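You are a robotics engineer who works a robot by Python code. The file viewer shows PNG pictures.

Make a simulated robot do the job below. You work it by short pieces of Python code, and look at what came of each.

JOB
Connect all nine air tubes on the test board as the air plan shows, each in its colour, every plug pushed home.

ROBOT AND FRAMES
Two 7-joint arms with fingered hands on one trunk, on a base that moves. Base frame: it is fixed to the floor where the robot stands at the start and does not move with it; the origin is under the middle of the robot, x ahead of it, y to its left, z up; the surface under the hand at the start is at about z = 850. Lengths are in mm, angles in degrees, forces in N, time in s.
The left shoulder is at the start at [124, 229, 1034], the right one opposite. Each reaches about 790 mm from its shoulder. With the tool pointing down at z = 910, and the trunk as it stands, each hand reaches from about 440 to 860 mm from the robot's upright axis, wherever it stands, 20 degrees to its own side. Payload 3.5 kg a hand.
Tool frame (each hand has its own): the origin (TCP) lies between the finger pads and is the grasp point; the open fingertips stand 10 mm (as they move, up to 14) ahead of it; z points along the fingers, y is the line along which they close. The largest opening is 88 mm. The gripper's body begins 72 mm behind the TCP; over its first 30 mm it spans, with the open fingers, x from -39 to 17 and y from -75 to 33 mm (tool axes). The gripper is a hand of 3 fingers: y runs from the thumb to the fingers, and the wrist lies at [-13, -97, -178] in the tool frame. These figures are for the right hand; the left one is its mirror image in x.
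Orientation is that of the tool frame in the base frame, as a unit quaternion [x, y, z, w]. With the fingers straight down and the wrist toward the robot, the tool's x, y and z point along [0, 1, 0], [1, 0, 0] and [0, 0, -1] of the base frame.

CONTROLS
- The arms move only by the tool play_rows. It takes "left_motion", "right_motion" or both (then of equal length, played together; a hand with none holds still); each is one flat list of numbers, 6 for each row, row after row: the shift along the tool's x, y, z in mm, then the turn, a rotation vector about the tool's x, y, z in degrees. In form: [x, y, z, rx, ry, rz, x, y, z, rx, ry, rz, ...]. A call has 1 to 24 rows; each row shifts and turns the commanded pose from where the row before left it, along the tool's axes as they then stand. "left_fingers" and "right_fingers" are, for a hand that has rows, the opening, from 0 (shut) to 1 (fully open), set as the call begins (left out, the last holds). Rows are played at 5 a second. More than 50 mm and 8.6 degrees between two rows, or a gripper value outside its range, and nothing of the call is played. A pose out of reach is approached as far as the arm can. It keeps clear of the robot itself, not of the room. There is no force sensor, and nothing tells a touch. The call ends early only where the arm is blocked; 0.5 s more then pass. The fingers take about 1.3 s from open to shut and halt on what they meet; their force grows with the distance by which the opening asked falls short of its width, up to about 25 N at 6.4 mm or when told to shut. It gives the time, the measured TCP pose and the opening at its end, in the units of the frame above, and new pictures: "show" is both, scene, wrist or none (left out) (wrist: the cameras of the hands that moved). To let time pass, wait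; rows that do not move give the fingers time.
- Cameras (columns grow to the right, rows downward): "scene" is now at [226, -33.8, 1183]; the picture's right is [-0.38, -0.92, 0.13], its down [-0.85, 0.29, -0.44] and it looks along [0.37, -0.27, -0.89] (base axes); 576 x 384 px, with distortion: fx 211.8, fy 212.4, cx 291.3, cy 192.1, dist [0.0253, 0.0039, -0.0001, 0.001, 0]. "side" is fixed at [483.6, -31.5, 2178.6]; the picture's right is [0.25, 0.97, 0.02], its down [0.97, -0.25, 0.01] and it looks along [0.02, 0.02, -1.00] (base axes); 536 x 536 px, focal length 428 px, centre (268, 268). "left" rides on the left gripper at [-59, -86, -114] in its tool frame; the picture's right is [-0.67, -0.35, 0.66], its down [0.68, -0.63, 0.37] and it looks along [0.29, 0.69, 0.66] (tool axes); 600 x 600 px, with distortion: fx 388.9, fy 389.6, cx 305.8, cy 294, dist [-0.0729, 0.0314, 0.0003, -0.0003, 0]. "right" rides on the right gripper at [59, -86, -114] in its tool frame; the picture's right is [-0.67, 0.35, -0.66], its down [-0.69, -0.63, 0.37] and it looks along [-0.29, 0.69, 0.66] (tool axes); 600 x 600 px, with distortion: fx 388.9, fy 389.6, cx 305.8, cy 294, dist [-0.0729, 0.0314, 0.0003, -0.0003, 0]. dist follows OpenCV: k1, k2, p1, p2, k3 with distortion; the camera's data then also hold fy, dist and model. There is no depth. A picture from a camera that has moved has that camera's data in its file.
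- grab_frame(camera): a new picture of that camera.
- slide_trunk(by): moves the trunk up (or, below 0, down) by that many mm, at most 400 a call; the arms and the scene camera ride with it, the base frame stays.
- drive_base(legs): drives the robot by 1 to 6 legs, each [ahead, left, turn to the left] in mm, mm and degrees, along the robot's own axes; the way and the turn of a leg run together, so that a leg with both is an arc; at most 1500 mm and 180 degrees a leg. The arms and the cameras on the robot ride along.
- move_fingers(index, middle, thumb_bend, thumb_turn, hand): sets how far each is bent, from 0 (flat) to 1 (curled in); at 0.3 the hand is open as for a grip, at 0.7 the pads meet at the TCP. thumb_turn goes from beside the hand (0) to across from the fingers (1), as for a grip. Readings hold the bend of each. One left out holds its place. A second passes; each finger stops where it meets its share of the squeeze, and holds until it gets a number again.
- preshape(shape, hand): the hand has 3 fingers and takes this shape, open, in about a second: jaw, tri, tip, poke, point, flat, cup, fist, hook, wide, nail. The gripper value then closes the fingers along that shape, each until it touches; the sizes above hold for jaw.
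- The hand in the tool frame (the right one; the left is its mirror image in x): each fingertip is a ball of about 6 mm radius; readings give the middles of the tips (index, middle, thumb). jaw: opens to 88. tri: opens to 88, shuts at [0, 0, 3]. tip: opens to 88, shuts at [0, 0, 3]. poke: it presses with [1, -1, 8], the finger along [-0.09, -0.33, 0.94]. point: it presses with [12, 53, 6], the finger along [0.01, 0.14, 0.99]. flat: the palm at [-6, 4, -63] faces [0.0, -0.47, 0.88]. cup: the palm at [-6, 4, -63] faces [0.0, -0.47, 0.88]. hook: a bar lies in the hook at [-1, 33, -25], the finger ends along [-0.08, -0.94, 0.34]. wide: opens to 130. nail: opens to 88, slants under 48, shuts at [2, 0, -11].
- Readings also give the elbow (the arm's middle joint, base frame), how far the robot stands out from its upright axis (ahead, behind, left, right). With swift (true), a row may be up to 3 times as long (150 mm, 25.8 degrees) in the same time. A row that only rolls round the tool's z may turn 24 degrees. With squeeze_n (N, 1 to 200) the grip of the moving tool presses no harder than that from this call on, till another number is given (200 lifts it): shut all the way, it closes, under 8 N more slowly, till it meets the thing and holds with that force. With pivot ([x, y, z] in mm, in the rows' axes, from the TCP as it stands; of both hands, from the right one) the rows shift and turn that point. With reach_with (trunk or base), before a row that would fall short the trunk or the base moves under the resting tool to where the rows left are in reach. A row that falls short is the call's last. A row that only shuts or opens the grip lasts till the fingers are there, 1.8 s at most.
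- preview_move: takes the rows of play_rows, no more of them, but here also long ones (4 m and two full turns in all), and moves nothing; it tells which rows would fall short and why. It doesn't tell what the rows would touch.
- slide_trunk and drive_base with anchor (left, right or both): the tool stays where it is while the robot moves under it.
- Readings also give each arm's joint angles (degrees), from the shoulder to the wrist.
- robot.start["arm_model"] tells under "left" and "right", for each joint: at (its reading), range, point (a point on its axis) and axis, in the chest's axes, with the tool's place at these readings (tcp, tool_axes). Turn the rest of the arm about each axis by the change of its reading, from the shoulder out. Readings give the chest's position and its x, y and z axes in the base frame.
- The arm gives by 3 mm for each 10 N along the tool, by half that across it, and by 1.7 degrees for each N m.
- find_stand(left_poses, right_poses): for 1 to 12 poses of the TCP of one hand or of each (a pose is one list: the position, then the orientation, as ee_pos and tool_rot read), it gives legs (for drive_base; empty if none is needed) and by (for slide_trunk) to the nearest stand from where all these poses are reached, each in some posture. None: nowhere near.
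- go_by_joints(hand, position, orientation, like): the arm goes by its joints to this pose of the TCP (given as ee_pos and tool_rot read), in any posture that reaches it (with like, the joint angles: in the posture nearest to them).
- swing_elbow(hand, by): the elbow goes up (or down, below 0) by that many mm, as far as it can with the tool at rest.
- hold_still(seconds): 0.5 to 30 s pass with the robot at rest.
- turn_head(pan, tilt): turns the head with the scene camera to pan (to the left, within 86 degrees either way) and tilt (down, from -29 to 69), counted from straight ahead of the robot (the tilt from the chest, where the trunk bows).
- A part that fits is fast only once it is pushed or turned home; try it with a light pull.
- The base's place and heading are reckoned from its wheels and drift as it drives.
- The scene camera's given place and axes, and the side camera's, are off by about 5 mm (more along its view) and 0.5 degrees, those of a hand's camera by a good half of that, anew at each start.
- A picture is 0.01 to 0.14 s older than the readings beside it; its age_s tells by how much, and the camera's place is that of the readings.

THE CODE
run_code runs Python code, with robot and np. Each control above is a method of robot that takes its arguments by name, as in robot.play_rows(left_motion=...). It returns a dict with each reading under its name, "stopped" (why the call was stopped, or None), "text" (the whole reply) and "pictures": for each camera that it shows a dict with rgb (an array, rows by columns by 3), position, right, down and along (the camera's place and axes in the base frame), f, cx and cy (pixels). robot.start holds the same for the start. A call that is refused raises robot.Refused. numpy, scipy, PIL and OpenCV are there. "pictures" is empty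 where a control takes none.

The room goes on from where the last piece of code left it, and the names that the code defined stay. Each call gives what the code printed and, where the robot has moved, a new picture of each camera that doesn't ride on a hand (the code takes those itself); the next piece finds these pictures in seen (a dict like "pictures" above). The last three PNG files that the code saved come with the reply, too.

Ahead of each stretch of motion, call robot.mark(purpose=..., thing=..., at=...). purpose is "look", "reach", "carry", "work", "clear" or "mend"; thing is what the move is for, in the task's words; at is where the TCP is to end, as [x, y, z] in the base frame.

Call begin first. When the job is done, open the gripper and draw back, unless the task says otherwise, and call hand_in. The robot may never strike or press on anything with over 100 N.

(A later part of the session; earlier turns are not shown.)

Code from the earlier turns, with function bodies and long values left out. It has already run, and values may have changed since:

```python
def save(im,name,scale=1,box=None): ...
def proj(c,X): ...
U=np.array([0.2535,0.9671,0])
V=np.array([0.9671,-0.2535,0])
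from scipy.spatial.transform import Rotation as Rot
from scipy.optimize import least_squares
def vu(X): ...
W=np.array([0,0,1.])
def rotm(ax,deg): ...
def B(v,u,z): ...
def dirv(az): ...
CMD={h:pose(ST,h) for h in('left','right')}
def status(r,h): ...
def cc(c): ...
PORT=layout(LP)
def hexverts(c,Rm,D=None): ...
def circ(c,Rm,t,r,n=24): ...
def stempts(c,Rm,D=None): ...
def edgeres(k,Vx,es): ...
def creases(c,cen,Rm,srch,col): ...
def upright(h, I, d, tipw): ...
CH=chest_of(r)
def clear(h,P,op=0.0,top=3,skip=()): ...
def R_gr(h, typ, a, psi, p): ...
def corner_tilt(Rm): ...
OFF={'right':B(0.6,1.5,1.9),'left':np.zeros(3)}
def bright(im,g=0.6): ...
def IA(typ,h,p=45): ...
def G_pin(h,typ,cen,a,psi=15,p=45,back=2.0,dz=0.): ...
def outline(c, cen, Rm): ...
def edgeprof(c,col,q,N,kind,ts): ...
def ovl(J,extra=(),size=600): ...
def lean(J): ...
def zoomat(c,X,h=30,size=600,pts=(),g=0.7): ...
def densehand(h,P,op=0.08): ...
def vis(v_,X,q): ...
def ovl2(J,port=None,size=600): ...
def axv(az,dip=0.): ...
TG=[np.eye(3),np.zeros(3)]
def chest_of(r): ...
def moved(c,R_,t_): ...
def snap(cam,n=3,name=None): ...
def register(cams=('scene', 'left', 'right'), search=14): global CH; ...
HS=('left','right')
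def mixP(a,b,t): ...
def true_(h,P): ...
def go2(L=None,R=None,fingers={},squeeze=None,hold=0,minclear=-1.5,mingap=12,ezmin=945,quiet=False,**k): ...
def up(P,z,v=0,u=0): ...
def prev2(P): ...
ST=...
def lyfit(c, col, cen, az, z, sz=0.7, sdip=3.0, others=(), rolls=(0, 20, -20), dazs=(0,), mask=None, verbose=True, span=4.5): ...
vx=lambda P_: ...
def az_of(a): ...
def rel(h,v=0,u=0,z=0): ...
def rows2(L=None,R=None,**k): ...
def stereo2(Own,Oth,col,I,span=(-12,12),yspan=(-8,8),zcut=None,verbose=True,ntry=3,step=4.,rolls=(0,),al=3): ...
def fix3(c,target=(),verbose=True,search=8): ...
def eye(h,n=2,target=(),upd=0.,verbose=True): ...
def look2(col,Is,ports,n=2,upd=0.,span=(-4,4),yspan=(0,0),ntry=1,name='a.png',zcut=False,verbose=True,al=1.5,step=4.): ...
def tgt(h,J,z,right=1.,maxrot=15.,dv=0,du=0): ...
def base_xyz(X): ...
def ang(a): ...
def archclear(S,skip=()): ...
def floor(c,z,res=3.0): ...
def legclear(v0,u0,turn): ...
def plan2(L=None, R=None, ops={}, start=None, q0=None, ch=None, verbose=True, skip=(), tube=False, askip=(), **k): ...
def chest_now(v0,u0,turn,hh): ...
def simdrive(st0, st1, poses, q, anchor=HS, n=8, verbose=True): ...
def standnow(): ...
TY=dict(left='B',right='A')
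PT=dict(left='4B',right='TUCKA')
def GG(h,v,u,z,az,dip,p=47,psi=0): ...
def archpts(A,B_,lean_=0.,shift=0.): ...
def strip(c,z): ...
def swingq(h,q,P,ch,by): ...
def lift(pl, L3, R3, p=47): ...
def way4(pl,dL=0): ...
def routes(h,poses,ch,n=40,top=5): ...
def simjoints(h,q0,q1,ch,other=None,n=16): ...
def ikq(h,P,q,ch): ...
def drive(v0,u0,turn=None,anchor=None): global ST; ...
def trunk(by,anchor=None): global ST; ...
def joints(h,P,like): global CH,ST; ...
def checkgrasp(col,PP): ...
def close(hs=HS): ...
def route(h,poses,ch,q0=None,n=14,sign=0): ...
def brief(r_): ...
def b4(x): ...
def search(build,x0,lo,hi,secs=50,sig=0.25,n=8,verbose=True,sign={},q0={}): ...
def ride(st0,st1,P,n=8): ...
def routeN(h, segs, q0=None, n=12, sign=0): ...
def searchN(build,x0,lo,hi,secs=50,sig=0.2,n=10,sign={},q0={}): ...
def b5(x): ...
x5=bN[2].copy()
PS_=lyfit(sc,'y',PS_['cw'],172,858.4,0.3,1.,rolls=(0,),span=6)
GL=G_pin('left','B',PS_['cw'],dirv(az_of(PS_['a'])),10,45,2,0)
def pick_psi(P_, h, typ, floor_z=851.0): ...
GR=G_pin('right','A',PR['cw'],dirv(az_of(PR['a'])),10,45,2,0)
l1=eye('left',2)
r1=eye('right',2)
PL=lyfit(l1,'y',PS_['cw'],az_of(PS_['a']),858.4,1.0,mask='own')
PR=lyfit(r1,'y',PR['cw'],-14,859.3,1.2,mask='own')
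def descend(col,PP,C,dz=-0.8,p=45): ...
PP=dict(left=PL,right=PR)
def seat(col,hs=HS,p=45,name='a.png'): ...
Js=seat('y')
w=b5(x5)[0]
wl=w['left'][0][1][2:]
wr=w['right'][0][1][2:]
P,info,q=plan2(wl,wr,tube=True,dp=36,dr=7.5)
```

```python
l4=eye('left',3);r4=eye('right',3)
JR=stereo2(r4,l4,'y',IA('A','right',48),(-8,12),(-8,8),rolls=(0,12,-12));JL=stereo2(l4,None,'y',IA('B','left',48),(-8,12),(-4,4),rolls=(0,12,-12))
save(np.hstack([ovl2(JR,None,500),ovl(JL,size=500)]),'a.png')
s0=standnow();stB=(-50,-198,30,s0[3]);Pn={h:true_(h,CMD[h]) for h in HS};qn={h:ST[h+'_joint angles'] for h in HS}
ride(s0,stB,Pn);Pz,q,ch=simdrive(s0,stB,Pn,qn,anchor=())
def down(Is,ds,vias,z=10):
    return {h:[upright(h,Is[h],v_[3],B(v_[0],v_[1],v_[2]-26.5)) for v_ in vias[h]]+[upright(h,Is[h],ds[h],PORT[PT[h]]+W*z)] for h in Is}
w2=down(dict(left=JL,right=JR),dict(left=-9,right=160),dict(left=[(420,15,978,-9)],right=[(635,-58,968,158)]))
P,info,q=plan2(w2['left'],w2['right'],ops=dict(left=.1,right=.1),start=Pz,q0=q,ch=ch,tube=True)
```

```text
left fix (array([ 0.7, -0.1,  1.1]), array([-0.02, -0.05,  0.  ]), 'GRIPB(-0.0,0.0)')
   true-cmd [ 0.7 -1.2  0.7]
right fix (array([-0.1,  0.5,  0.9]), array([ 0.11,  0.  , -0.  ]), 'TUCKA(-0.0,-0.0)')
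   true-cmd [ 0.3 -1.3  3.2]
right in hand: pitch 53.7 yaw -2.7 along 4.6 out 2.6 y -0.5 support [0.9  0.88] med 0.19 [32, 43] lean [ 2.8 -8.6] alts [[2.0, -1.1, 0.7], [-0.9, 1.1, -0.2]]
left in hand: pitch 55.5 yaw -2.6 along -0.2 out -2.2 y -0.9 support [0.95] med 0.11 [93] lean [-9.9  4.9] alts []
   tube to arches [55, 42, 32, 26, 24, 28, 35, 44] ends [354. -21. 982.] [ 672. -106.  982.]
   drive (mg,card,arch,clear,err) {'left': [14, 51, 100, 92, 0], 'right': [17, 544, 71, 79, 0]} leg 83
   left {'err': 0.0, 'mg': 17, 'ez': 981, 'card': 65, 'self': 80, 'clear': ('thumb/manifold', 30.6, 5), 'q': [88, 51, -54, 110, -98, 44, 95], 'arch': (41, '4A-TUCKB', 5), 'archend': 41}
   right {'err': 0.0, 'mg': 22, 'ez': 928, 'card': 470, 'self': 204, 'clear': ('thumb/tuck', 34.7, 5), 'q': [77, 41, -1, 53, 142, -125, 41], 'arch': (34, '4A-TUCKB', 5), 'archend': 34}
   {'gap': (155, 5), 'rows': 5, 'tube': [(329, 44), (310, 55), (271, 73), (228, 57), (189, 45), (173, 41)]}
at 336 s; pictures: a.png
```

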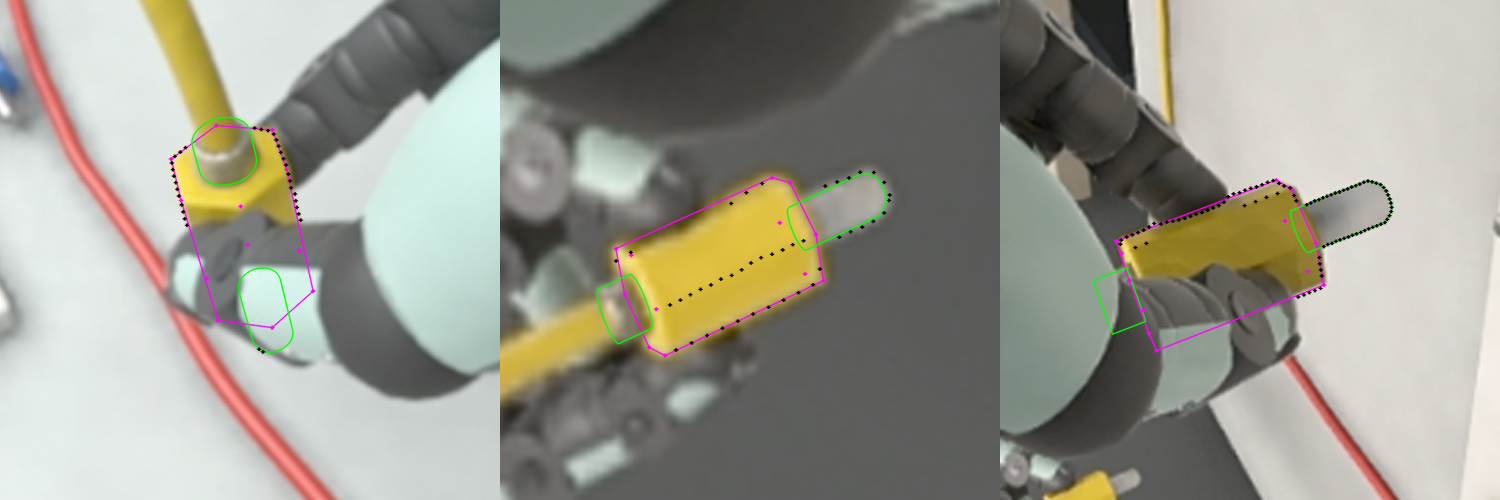

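```python
drive(*stB[:3]);register()
for h in HS: status(ST,h)
w2=down(dict(left=JL,right=JR),dict(left=-9,right=160),dict(left=[(420,15,978,-9)],right=[(635,-58,968,158)]),z=12)
P,info,q=plan2(w2['left'],w2['right'],tube=True,dp=30)
if prev2(P):
    go2(w2['left'],w2['right'],dp=30,ezmin=915)
    Js=look2('y',dict(left=JL,right=JR),PT,3,upd=1,span=(-8,8),ntry=2)
    save(np.hstack([bright(Js['left']['pic']['rgb']),bright(Js['right']['pic']['rgb'])]),'b.png')
```

```text
leg [ -9. -16.  18.] now (array([ -49.1, -201.3]), np.float64(30.537600524870413)) None | time_s: 337.9
drift [-0.9 -2.8] turn 0.11 {'scene': 2, 'left': 4, 'right': 5} med 0.87
left vu [349.4 -21.4 983. ] meas-cmd(vu) [-1.  -1.5  0.5] rot [0. 0. 0.] w 13.1 q [ 113   60  -65  131 -115   52  147] elbow [  94.2  316.9 1096.3] t 337.9 stopped: None
right vu [ 671.3 -105.3  984.1] meas-cmd(vu) [0.7 0.5 3. ] rot [ 0.  0. -0.] w 9.2 q [ 88  65 -38  52 149 -96  29] elbow [ 474.  -398.7 1020.6] t 337.9 stopped: None
   left {'err': 0.0, 'mg': 16, 'ez': 1015, 'card': 76, 'self': 77, 'clear': ('thumb/manifold', 32.5, 6), 'q': [95, 56, -63, 110, -87, 36, 93], 'arch': (41, '4A-TUCKB', 6), 'archend': 41}
   right {'err': 0.0, 'mg': 14, 'ez': 935, 'card': 469, 'self': 211, 'clear': ('thumb/tuck', 36.7, 6), 'q': [77, 45, -9, 54, 145, -118, 37], 'arch': (35, '4A-TUCKB', 6), 'archend': 35}
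   {'gap': (155, 6), 'rows': 6, 'tube': [(329, 44), (312, 55), (278, 71), (244, 64), (209, 50), (185, 44), (173, 41)]}
every row is in reach
left vu [438.   30.9 936.1] meas-cmd(vu) [-1.2  0.5 -0.1] rot [-0.2 -0.3 -0.1] w 12.5 q [ 95  57 -63 111 -87  36  94] elbow [  95.1  328.4 1018.8] t 340.1 stopped: None
right vu [594.6 -55.6 937.7] meas-cmd(vu) [1.6 0.2 1.7] rot [-0.1 -0.1  0.2] w 8.8 q [  77   48  -14   56  148 -113   35] elbow [ 468.6 -345.7  941.6] t 340.1 stopped: None
left fix (array([2.4, 2.1, 0.8]), array([ 0.01, -0.11, -0.34]), '2A(-0.5,-0.5) 2B(-0.0,-0.0) 3A(0.1,0.2) 3B(0.1,0.2) 4B(0.0,-0.1) GRIPA(-0.1,-0.0)')
   true-cmd [1.4 0.2 1.1]
right fix (array([ 0.5, -0. ,  0.8]), array([-0.08, -0.06, -0.25]), '1A(0.1,-0.0) 1B(-0.0,-0.1) 2A(0.1,0.0) 2B(0.4,-0.1) 3A(0.2,-0.0) 3B(-0.0,0.0) 4B(-0.1,0.1) P(-0.0,-0.0) GRIPA(-0.1,0.0) TUCKA(-0.0,-0.0)')
   true-cmd [2.5 1.  3. ]
left in hand: pitch 54.7 yaw -4.6 along 0.2 out 0.1 y 0.1 support [0.93 0.82] med 0.29 [84, 56] lean [0.9 1.8] alts [[-0.1, 0.1, -0.0]]
   tip-4B [ 5.   1.2 12.1] w 12.5
right in hand: pitch 46.5 yaw -1.8 along 4.3 out 2.9 y -0.3 support [0.85 0.52] med 0.14 [30, 28] lean [-6.6  3. ] alts [[2.8, -2.8, -0.3]]
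   tip-TUCKA [-2.   2.4 12.9] w 8.8
at 340 s; pictures: scene, side, a.png, b.png
```

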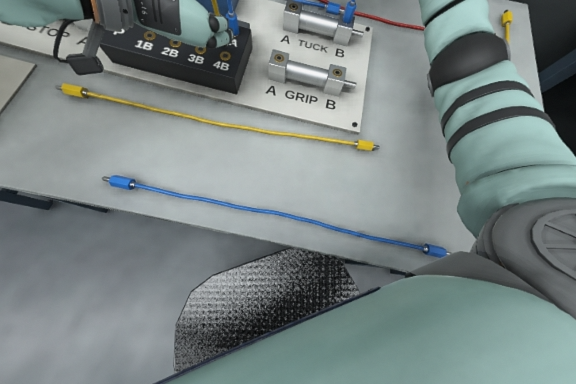

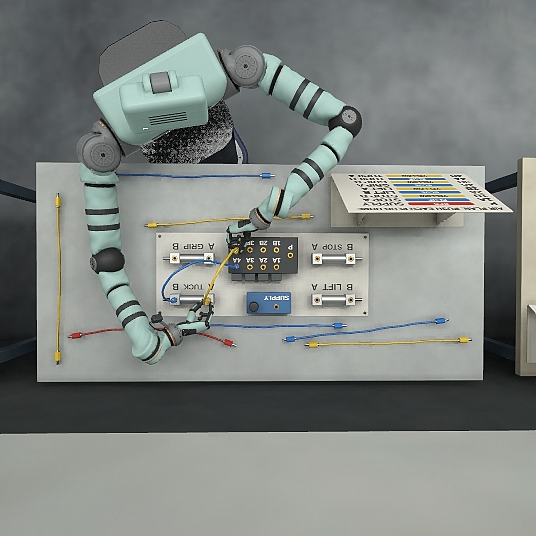

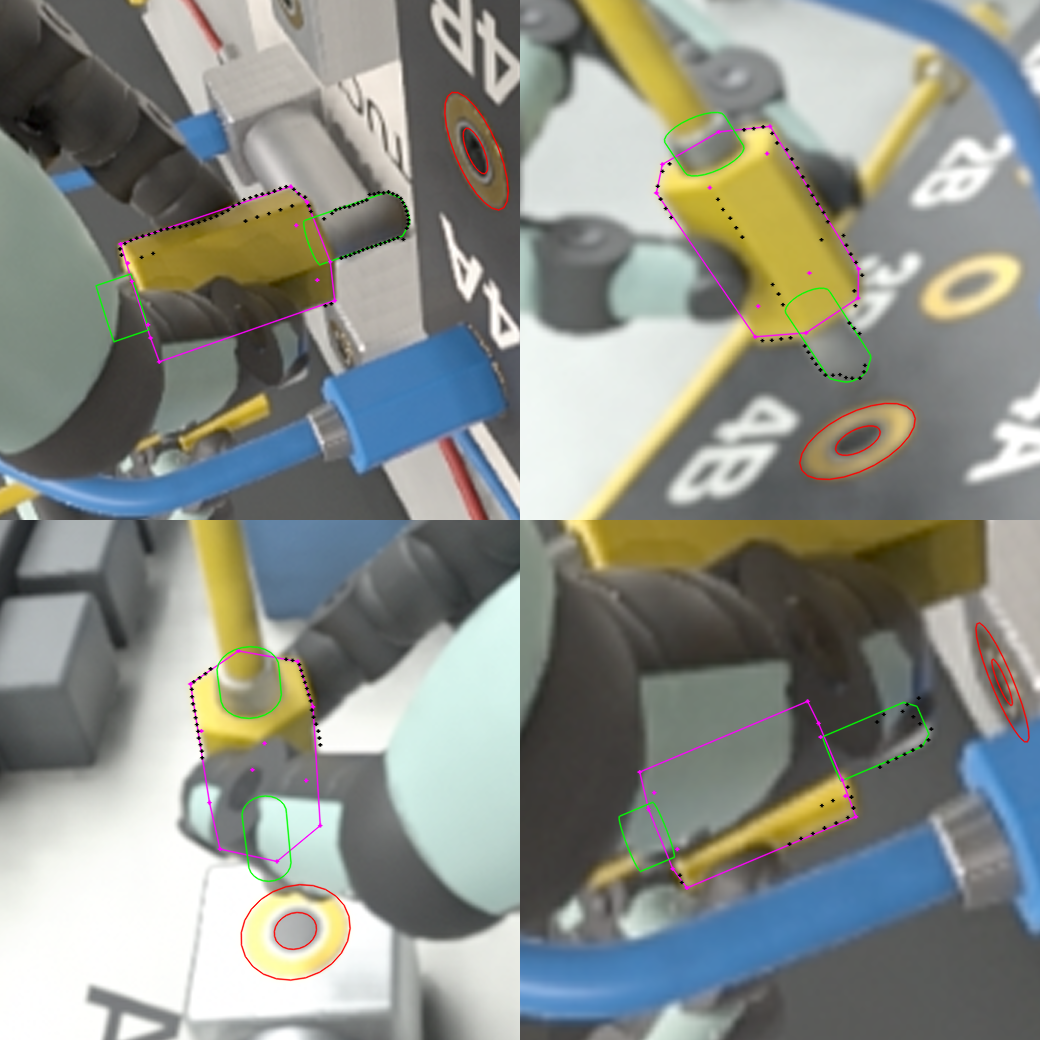

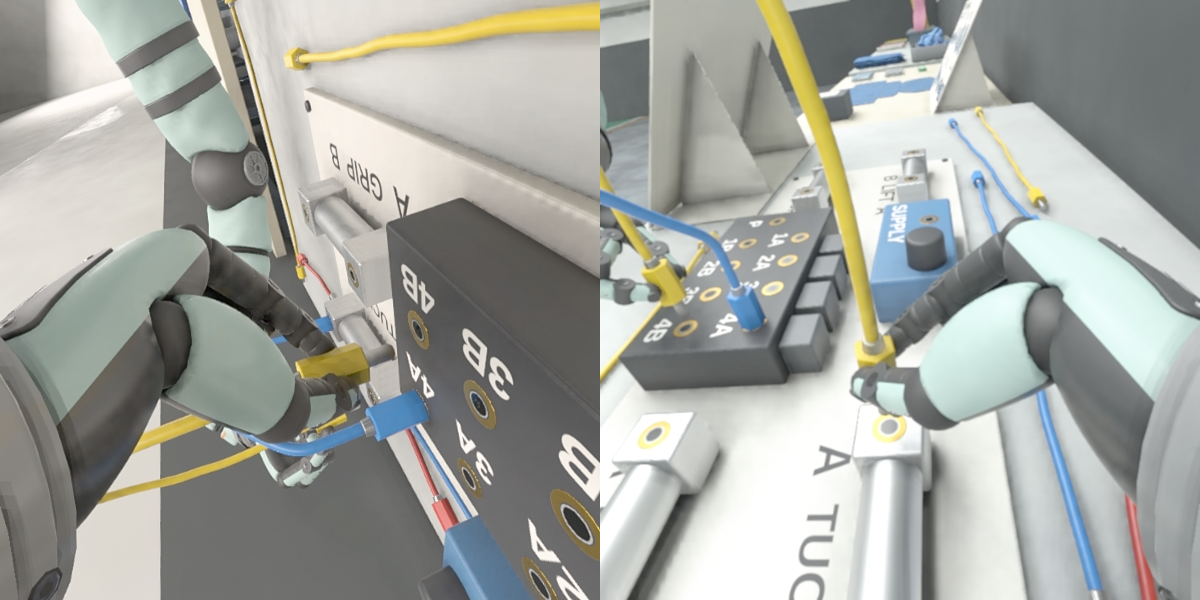

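```python
def register2(n=2):
    # take the wheels' drift out of my bookkeeping, by the ring fits of both hand cameras
    global CH
    O=[]
    for h in HS:
        c=snap(h,n);d=fix3(c,verbose=False,search=14)
        for k_ in d['fixed']: O.append((c,k_,proj(cc(d),PORT[k_]),h))
    if len(O)<4: print('too few ports',len(O));return False
    ctr=B(490,110,890);T=lambda e:(rotm(W,e[2]),ctr-rotm(W,e[2])@ctr+np.array([e[0],e[1],0]))
    def res(e):
        R_,t_=T(e);M={}
        for c,k_,uv,h in O:
            if h not in M: i=3+3*HS.index(h);M[h]=cc(moved(c,R_,t_+e[i:i+3]))
        return np.concatenate([(proj(M[h],PORT[k_])-uv)/0.3 for c,k_,uv,h in O]+[e/np.r_[15,15,1.0,[0.8]*6]])
    s=least_squares(res,np.zeros(9));R_,t_=T(s.x);print('drift',vu(np.array([s.x[0],s.x[1],0]))[:2],'turn %.2f'%s.x[2],len(O))
    TG[0],TG[1]=R_@TG[0],R_@TG[1]+t_;CH=chest_of(ST)
    for h in HS: CMD[h]=(R_@CMD[h][0]+t_,R_@CMD[h][1])
    return True
def look2(col,Is,ports,n=2,upd=0.,span=(-4,4),yspan=(0,0),ntry=1,name='a.png',zcut=False,verbose=False,al=1.5,step=4.,mono=()):
    C={h:eye(h,n,tuple(ports.values()),upd,verbose) for h in HS};Js={};ims=[]
    for h,I in Is.items():
        o='left' if h=='right' else 'right'
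        J=stereo2(C[h],None if h in mono else C[o],col,I,span,yspan,ntry=ntry,al=al,step=step,zcut=PORT[ports[h]][2]+1.5 if zcut else None,rolls=(0,12,-12));J['port']=ports[h];Js[h]=J;J['off']=C[h]['off']
        print('   tip-%s'%ports[h],vu(J['tw']-PORT[ports[h]]),'true-cmd',vu(C[h]['off']),'nfix',C[h]['nfix'],C[o]['nfix']);im=ovl2(J,ports[h],520);ims.append(np.pad(im,((0,0),(0,1040-im.shape[1]),(0,0))))
    if name: save(np.vstack(ims),name)
    return Js
def for2(f,hs): return [f(h) if h in hs else None for h in HS]
register2()
JR=Js['right'];Js=look2('y',dict(left=Js['left']),PT,3,upd=1,span=(0,0),al=0,name=None)
go2([tgt('left',Js['left'],3.5)],None,dp=8,dr=4,ezmin=915)
Js=look2('y',Js,PT,3)
```

```text
drift [2.  1.2] turn -0.27 16
left in hand: pitch 54.8 yaw -4.5 along 0.2 out 0.0 y 0.1 support [0.94 0.81] med 0.26 [77, 54] lean [0.8 1.7] alts []
   tip-4B [ 4.9  1.2 12.1] true-cmd [-0.2 -1.3  1. ] nfix 6 10
left vu [435.4  30.4 928.5] meas-cmd(vu) [-0.8 -1.1  0.9] rot [-0.  -0.1  0.1] w 12.6 q [ 93  57 -62 112 -87  35  94] elbow [  90.1  331.9 1010. ] t 341.0 stopped: None
left in hand: pitch 51.9 yaw -2.6 along 0.5 out -0.0 y 0.1 support [0.94 0.86] med 0.27 [81, 54] lean [ 2.7 -2. ] alts []
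   tip-4B [ 1.4 -1.1  3.6] true-cmd [-0.  -1.4  1.5] nfix 5 10
at 341 s; pictures: scene, side, a.png
```

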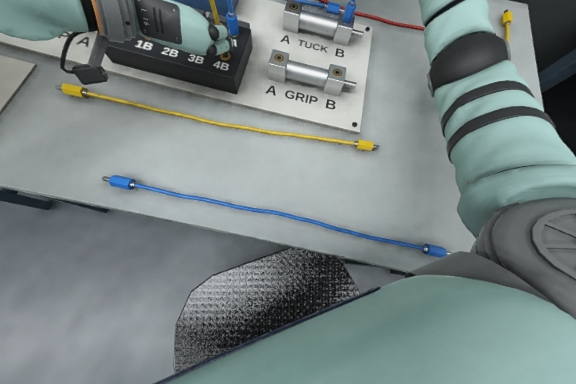

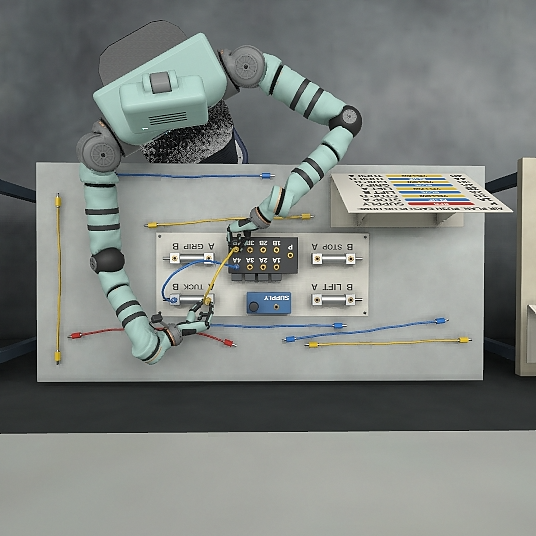

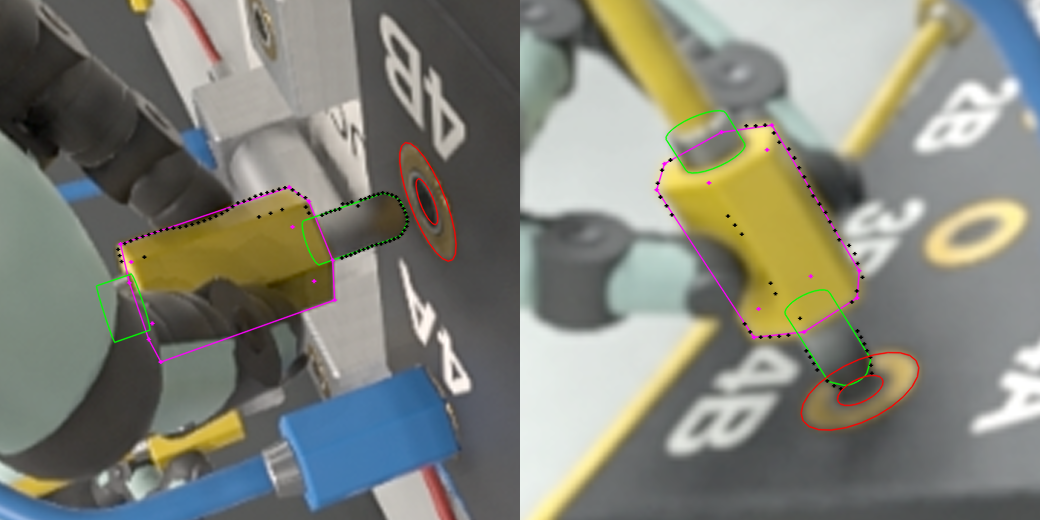

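```python
robot.mark(purpose='work',thing='press the yellow plug home in 4B',at=base_xyz(PORT['4B']+W*15))
rows2([tgt('left',Js['left'],z,0.5,dv=0.5,du=-0.4) for z in(2,0,-2,-4.5)],None)
Js=look2('y',Js,PT,3,zcut=True)
```

```text
left vu [434.7  29.6 923.6] meas-cmd(vu) [-1.2 -2.1  4. ] rot [-0.3  0.3 -0.1] w 12.5 q [ 94  57 -63 112 -87  36  94] elbow [  93.2  331.9 1011.4] t 342.8 stopped: None
left in hand: pitch 50.2 yaw -6.4 along -1.6 out 0.3 y 1.0 support [0.93 0.89] med 0.25 [62, 48] lean [3.9 2.3] alts []
   tip-4B [ 0.7 -0.5  0.3] true-cmd [-1.1 -2.   4.1] nfix 4 10
at 343 s; pictures: scene, side, a.png
```

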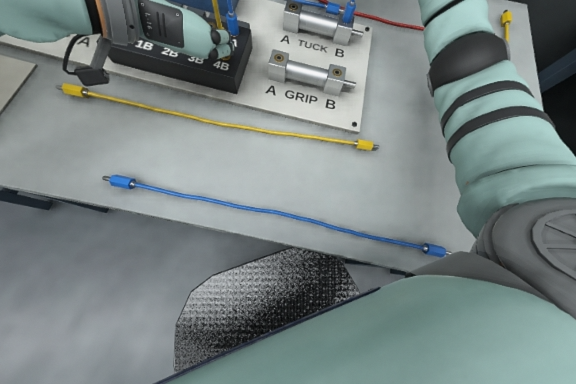

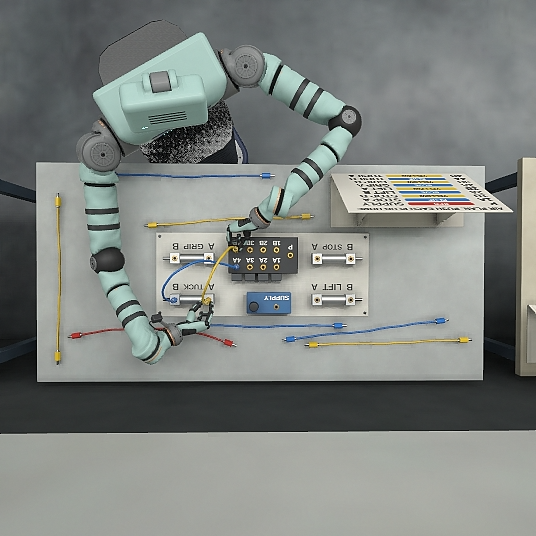

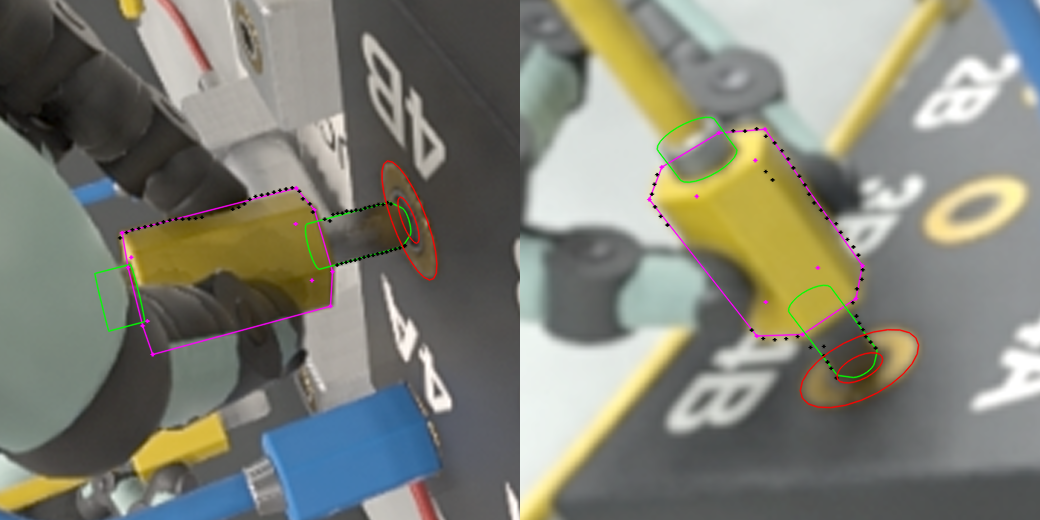

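```python
def refine3(views,col,cen,Rm,prior,srchs=(1.6,1.3),zcut=None,verbose=False):
    # as refine2, with the outline's fattening by blur as an unknown of each view
    nv=len(views);dl=np.zeros((nv,2))
    for srch in srchs:
        E=[]
        for i,v_ in enumerate(views):
            c=v_[0];k=cc(c);X,N,kind=outline(c,cen,Rm);q=proj(k,X)+N*dl[i][kind][:,None];ok=vis(v_,X,q)
            if zcut is not None: ok&=X[:,2]>zcut
            if ok.sum()<3: E.append((k,np.zeros((0,3)),np.zeros((0,2)),np.zeros((0,2)),np.zeros(0,int),[]));continue
            X,N,kind,q=X[ok],N[ok],kind[ok],q[ok];ts=np.arange(-srch-0.75,srch+0.76,0.25);g=edgeprof(c,col,q,N,kind,ts)
            pk=(g[:,1:-1]>=g[:,:-2])&(g[:,1:-1]>g[:,2:])&(g[:,1:-1]>np.where(kind==0,9,6)[:,None]);sc=np.where(pk,np.minimum(g[:,1:-1],30)*np.exp(-0.5*(ts[1:-1]/srch)**2),0);m=sc.argmax(1)+1;good=sc.max(1)>0
            ii=np.arange(len(g));gm,g0,gp=g[ii,np.maximum(m-2,0)],g[ii,m],g[ii,np.minimum(m+2,g.shape[1]-1)];t0=ts[m]+np.clip(0.25*(gp-gm)/np.maximum(2*g0-gp-gm,1e-3),-.3,.3)
            near=k['f']/np.linalg.norm(cen-k['position'])>1.9;cs=creases(c,cen,Rm,1.5,col) if near else []
            if cs: Vx=hexverts(cen,Rm);cs=[x for x,m_ in zip(cs,vis(v_,np.array([(Vx[x[0]]+Vx[x[1]])/2 for x in cs]),np.array([x[2] for x in cs]))) if m_]
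            E.append((k,((X-cen)@Rm)[good],N[good],(q+N*t0[:,None])[good],kind[good],cs))
        un=lambda y:(cen+y[:3],Rm@Rot.from_rotvec(np.radians(y[3:6])).as_matrix());n=sum(len(e[1])+len(e[5]) for e in E)
        def f(y):
            c2,R2=un(y);o=[];Vx=hexverts(c2,R2);d=y[6:].reshape(nv,2)
            for i,(k,L_,Nn,tq,kd,cs) in enumerate(E):
                if len(L_): o.append(((np.atleast_2d(proj(k,c2+L_@R2.T))-tq)*Nn).sum(1)+d[i][kd])
                if cs: o.append(0.4*edgeres(k,Vx,cs))
            return np.concatenate(o+[prior(c2,R2),y[6:]/0.35*0.6])
        def loss(z):
            rho=np.stack([np.log1p(z),1/(1+z),-1/(1+z)**2]);rho[:,n:]=np.stack([z[n:],np.ones(len(z)-n),np.zeros(len(z)-n)]);return rho
        s=least_squares(f,np.r_[np.zeros(6),dl.ravel()],loss=loss,f_scale=0.5,max_nfev=12);cen,Rm=un(s.x);dl=s.x[6:].reshape(nv,2)
    Jt=np.zeros((3,len(s.x)));Jt[:,:3]=np.eye(3);Jt[:,3]=-Rm[:,1]*26.55*np.pi/180;Jt[:,4]=Rm[:,0]*26.55*np.pi/180;Cv=Jt@np.linalg.inv(s.jac.T@s.jac+1e-6*np.eye(len(s.x)))@Jt.T*0.5**2
    if verbose: print('   fat',dl.round(2).tolist(),'sd tip',np.sqrt(np.diag(np.stack([V,U,W])@Cv@np.stack([V,U,W]).T)).round(2))
    return cen,Rm,[[(0,0,x) for x in e[3]]+e[5] for e in E],float(np.median(np.abs(s.fun[:n]))) if n else 9
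def polish(J,col,zcut=None,extra=(),verbose=True,tipz=None):
    Own,Oth=J['pic'],J['pic2'];h=Own['cam'];tp,tR=Own['tool'];S=densehand(h,Own['tool']);views=[(Own,'own')]+[(x,S) for x in ([Oth] if Oth is not None else [])+list(extra)];c0,R0=J['cw'],J['Rw']
    def prior(c2,R2): return np.r_[(c2-c0)/3*0.6,np.degrees(Rot.from_matrix(R0.T@R2).as_rotvec())/8*0.6,[] if tipz is None else [((c2+26.55*R2[:,2])[2]-tipz)/0.1]]
    cen,Rm,es,med=refine3(views,col,c0,R0,prior,(1.6,1.3,1.2),zcut,verbose);K=dict(J);ct=tR.T@(cen-tp);at=tR.T@Rm[:,2]
    K.update(c=ct,R=tR.T@Rm,a=at,tip=ct+26.55*at,cw=cen,Rw=Rm,tw=cen+26.55*Rm[:,2],med=med,p=np.degrees(np.arctan2(abs(at[0]),at[2])),es=es[0],es2=es[1] if Oth is not None else [])
    if verbose: print('   polished: pitch %.1f yaw %.1f med %.2f lean'%(K['p'],np.degrees(np.arcsin(at[1])),med),lean(K).round(1),'tip',vu(K['tw']-PORT[J['port']]) if 'port' in J else '')
    return K
K=polish(Js['left'],'y',PORT['4B'][2]+1.5);K0=polish(Js['left'],'y',PORT['4B'][2]+1.5,tipz=PORT['4B'][2])
ring=lambda k_:[(circ(PORT[k_],np.eye(3),0,r_),(255,0,0)) for r_ in(3.3,5.15,8.4)]
save(np.vstack([ovl2(K,'4B',600),np.hstack([zoomat(K['pic'],PORT['4B']+W*3,36,600,g=0.5),zoomat(K['pic2'],PORT['4B']+W*3,20,600,g=0.6)])]),'a.png')
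```

```text
fat [[0.12, 0.18], [0.2, 0.08]] sd tip [0.79 0.72 0.13]
   polished: pitch 50.4 yaw -6.6 med 0.17 lean [3.7 2.5] tip [ 1.  -0.8  0.5]
   fat [[0.03, 0.17], [0.23, 0.11]] sd tip [0.65 0.59 0.05]
   polished: pitch 48.9 yaw -5.5 med 0.19 lean [5.  1.3] tip [ 0.9 -0.7  0. ]
at 343 s; pictures: a.png
```

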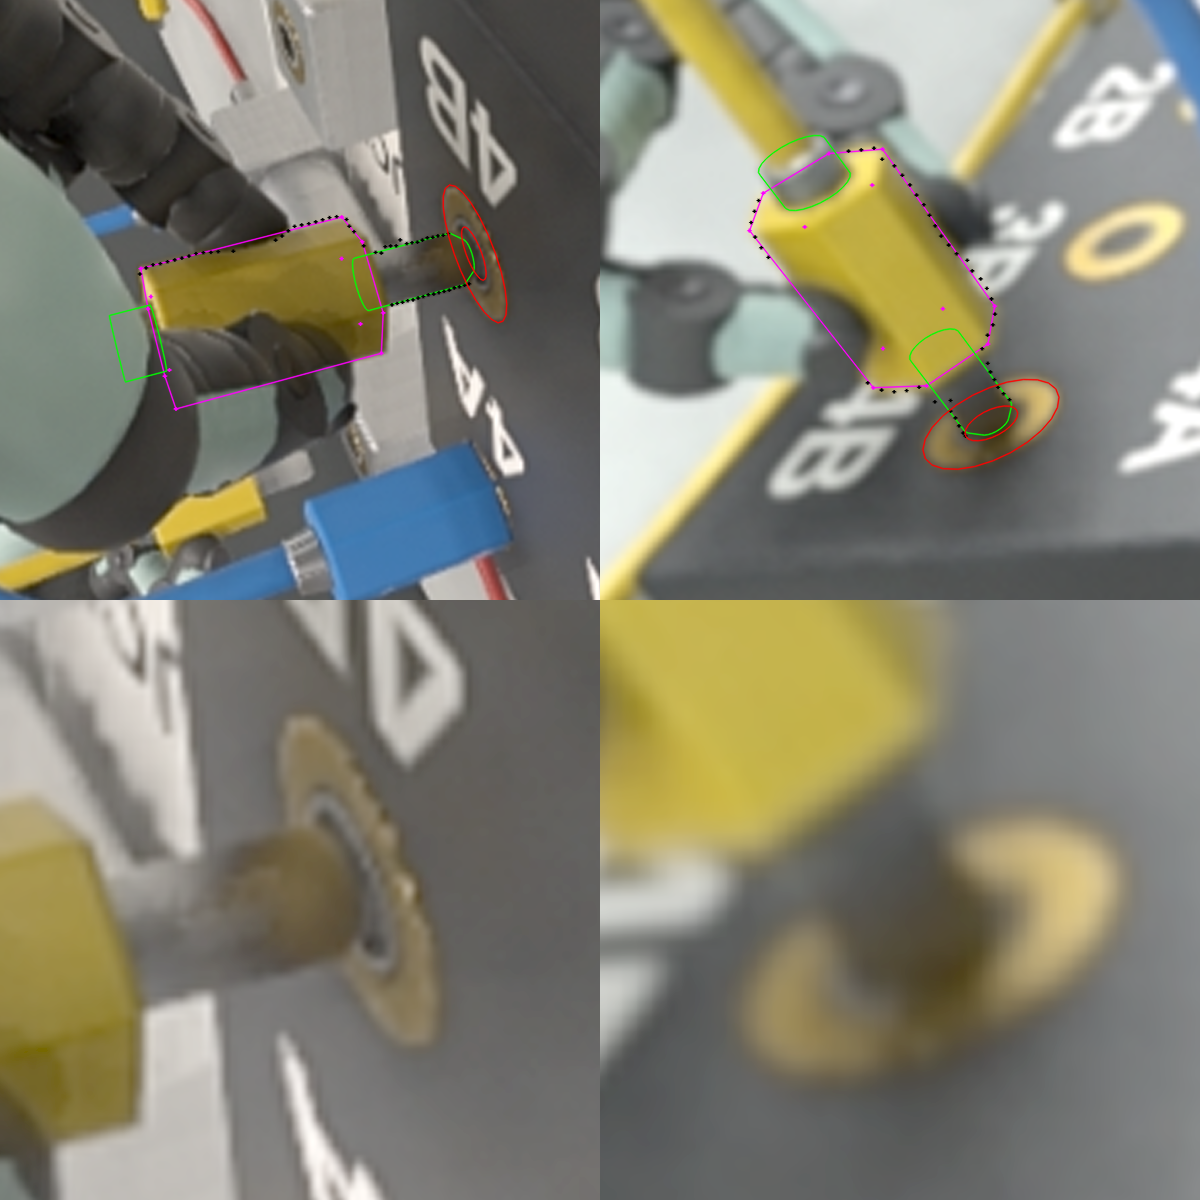

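```python
robot.mark(purpose='mend',thing='centre the yellow plug over 4B',at=base_xyz(PORT['4B']+W*30))
Jb=dict(K);un=B(-1.1,-2,4.1)-B(-0.2,-1.4,1.3);Jb['true']=(K['true'][0]-un,K['true'][1]);Jb['tw']=K['tw']-un+K['Rw'][:,2]*1.5
rows2([rel('left',0,0,6.5),tgt('left',Jb,2.5)],None)
Js=look2('y',dict(left=K),PT,3,name=None);K=polish(Js['left'],'y')
sc=snap('scene',6)
save(np.hstack([ovl2(K,'4B',500),zoomat(sc,PORT['4B']+W*15,22,500,vx(K)+ring('4B')+ring('3B'))]),'a.png')
```

```text
left vu [435.3  32.  927.4] meas-cmd(vu) [-0.5 -1.   1.3] rot [-0.2  0.2  0.1] w 11.8 q [ 94  56 -62 110 -82  39  92] elbow [  97.1  328.2 1009.7] t 343.8 stopped: None
left in hand: pitch 53.3 yaw -0.2 along 0.8 out -0.5 y 0.4 support [0.94 0.86] med 0.21 [73, 44] lean [-3.8 -5.7] alts []
   tip-4B [-2.7 -2.1  1.9] true-cmd [ 0.  -1.9  1.4] nfix 5 10
   fat [[0.13, 0.16], [0.21, 0.24]] sd tip [0.31 0.29 0.08]
   polished: pitch 53.3 yaw -0.0 med 0.24 lean [-3.7 -5.8] tip [-2.5 -2.3  1.9]
at 345 s; pictures: scene, side, a.png
```

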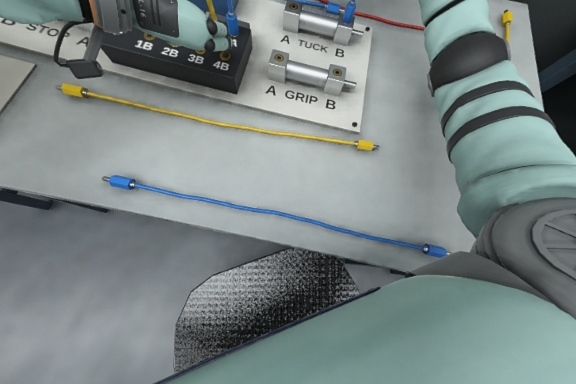

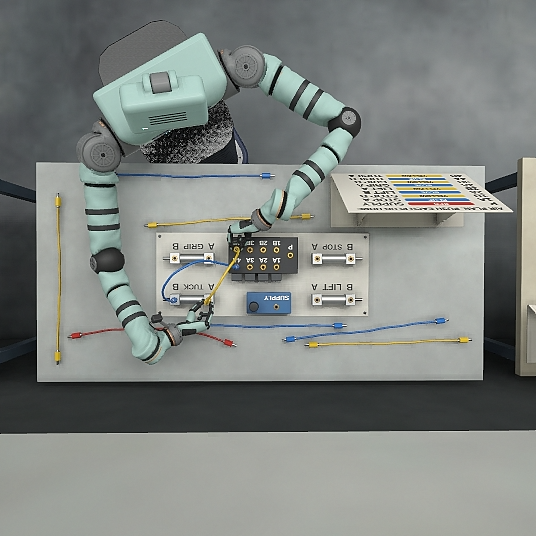

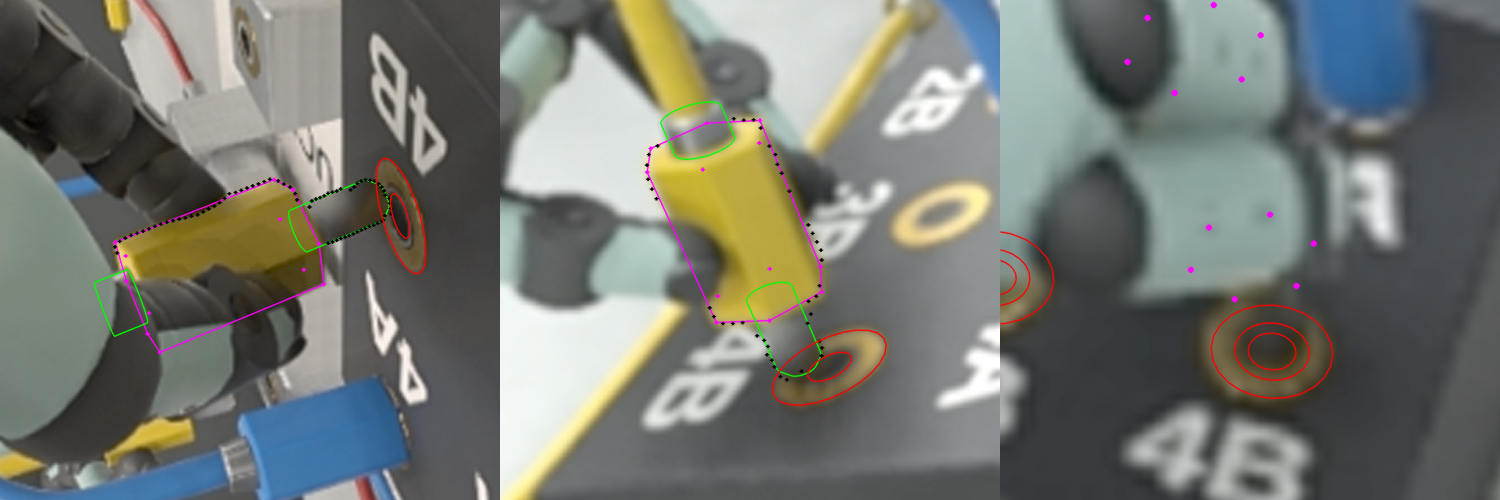

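```python
def look3(col,Is,ports,n=3,upd=0.,span=(-4,4),yspan=(0,0),ntry=1,name='a.png',zcut=False,al=1.5,mono=()):
    C={h:eye(h,n,tuple(ports.values()),upd,False) for h in HS};Js={};ims=[]
    for h,I in Is.items():
        o='left' if h=='right' else 'right';zc=PORT[ports[h]][2]+1.5 if zcut else None
        J=stereo2(C[h],None if h in mono else C[o],col,I,span,yspan,ntry=ntry,al=al,zcut=zc,rolls=(0,12,-12),verbose=False);J['port']=ports[h];J['off']=C[h]['off'];K=polish(J,col,zc,verbose=False);Js[h]=K
        a=K['a'];piv=np.array([0.4*(1 if h=='right' else -1),-0.4,2.8])
        print(h,'tip-%s'%ports[h],vu(K['tw']-PORT[ports[h]]),'(coarse',vu(J['tw']-PORT[ports[h]]),') lean',lean(K).round(1),'p %.1f yaw %.1f along %.1f'%(K['p'],np.degrees(np.arcsin(a[1])),(K['c']-piv)@a),'sup',np.round(J['sups'],2),'med %.2f'%K['med'],'true-cmd',vu(J['off']),'nfix',C[h]['nfix'],C[o]['nfix'])
        im=ovl2(K,ports[h],520);ims.append(np.pad(im,((0,0),(0,1040-im.shape[1]),(0,0))))
    if name: save(np.vstack(ims),name)
    return Js
rows2([up(tgt('left',K,2.2),1),tgt('left',K,2.2)],None)
Js=look3('y',dict(left=K),PT,4)
```

```text
left vu [435.8  31.8 927.7] meas-cmd(vu) [-0.7 -0.5  1.2] rot [-0.3 -0.1 -0.1] w 13.1 q [ 97  57 -65 112 -89  38  96] elbow [  97.2  327.8 1023.2] t 345.6 stopped: None
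left tip-4B [0.3 0.6 2.8] (coarse [0.5 0.6 2.8] ) lean [0.6 1.5] p 52.6 yaw -2.0 along 0.4 sup [0.93 0.86] med 0.19 true-cmd [-0.5 -1.5  1.7] nfix 6 10
at 346 s; pictures: scene, side, a.png
```

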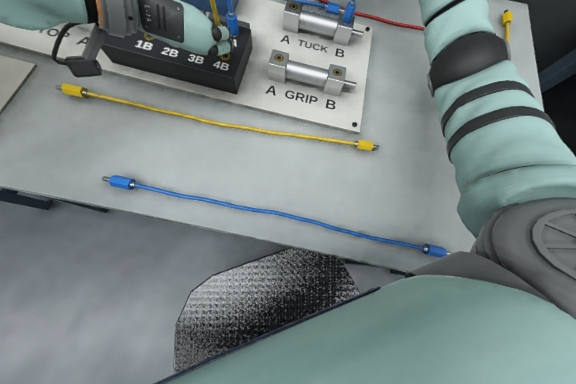

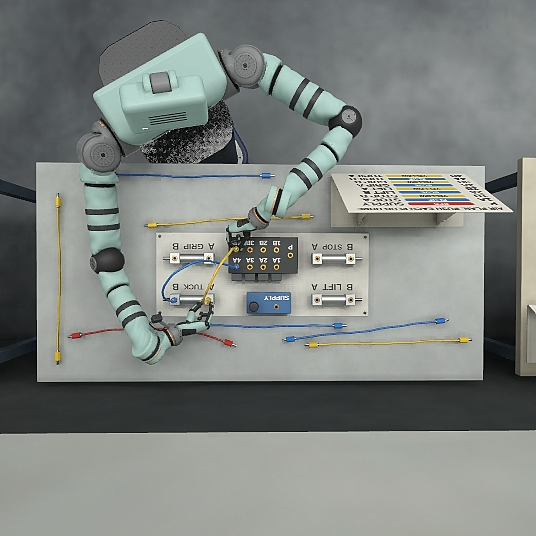

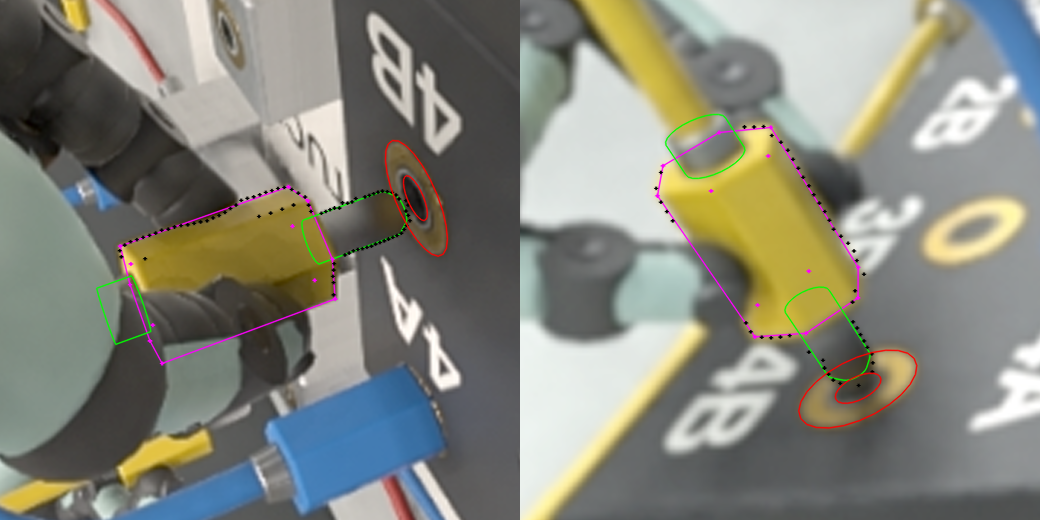

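```python
robot.mark(purpose='work',thing='press the yellow plug home in 4B',at=base_xyz(PORT['4B']+W*15))
Jfree=dict(Js);Cfree=dict(CMD)
rows2([tgt('left',Js['left'],z,0.5) for z in(2,0.7,-0.7,-2,-3.5)],None)
Js=look3('y',Js,PT,3,zcut=True)
```

```text
left vu [434.1  30.  924.6] meas-cmd(vu) [-2.2 -2.1  4.4] rot [-0.2  0.4  0. ] w 13.4 q [ 96  57 -65 112 -89  37  96] elbow [  95.9  330.4 1023.9] t 347.8 stopped: None
left tip-4B [3.  1.6 0.6] (coarse [2.9 1.8 0.6] ) lean [5.8 7.9] p 48.3 yaw -9.6 along -2.3 sup [0.91 0.9 ] med 0.25 true-cmd [-0.6 -2.3  3. ] nfix 5 10
at 349 s; pictures: scene, side, a.png
```

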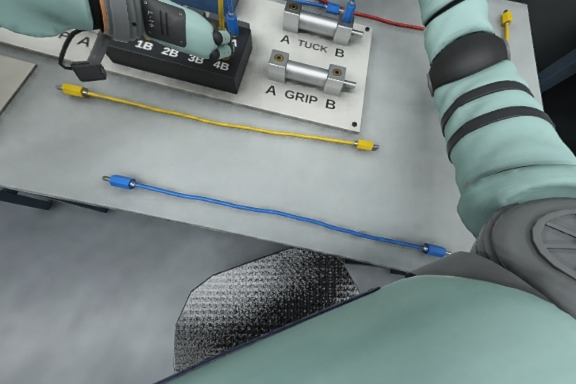

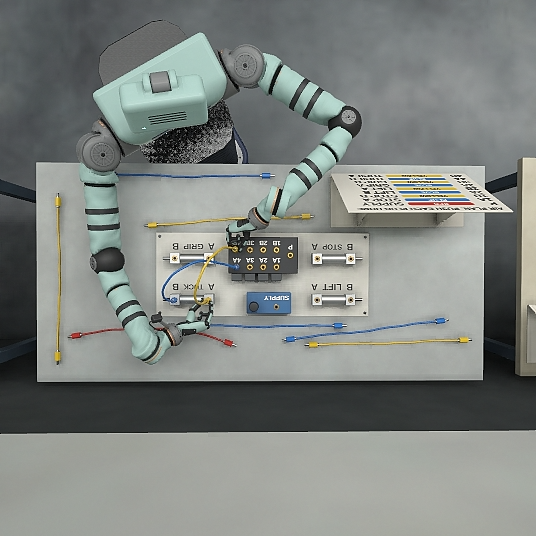

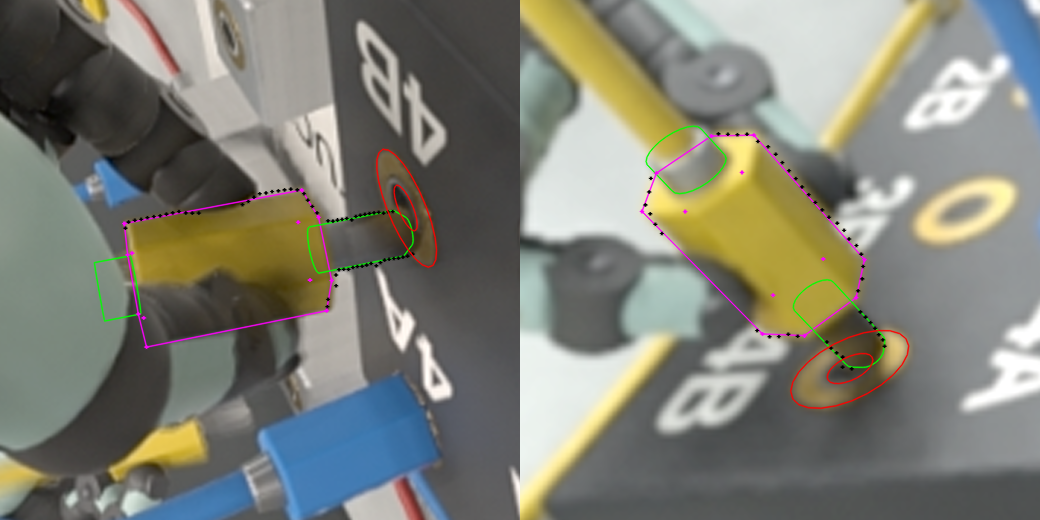

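```python
robot.mark(purpose='mend',thing='centre the yellow plug over 4B',at=base_xyz(PORT['4B']+W*30))
Kc=Js['left']
rows2([rel('left',0,0,5),true_('left',Cfree['left'])],None)
Js=look3('y',dict(left=Jfree['left']),PT,4,yspan=(-4,4));K=Js['left']
sp=lambda J:[(stempts(J['cw'],J['Rw'])[i],(0,255,0)) for i in range(0,len(stempts(J['cw'],J['Rw'])),3)]
save(np.vstack([np.hstack([zoomat(J['pic'],PORT['4B']+W*8,42,650,ring('4B'),g=0.5),zoomat(J['pic2'],PORT['4B']+W*14,34,650,ring('4B')+vx(J),g=0.7)]) for J in(K,Kc)]),'b.png')
```

```text
left vu [436.3  33.1 927.1] meas-cmd(vu) [-0.2  0.7  0.6] rot [-0.1 -0.   0.2] w 12.7 q [ 97  57 -65 112 -90  38  96] elbow [  95.8  327.3 1023.9] t 349.8 stopped: None
left tip-4B [-0.3 -3.5  1.6] (coarse [-0.3 -3.5  1.6] ) lean [ 1.  -8.8] p 51.0 yaw 8.5 along 2.2 sup [0.92 0.92] med 0.24 true-cmd [ 0.4 -1.3  1.9] nfix 6 9
at 350 s; pictures: scene, side, a.png, b.png
```

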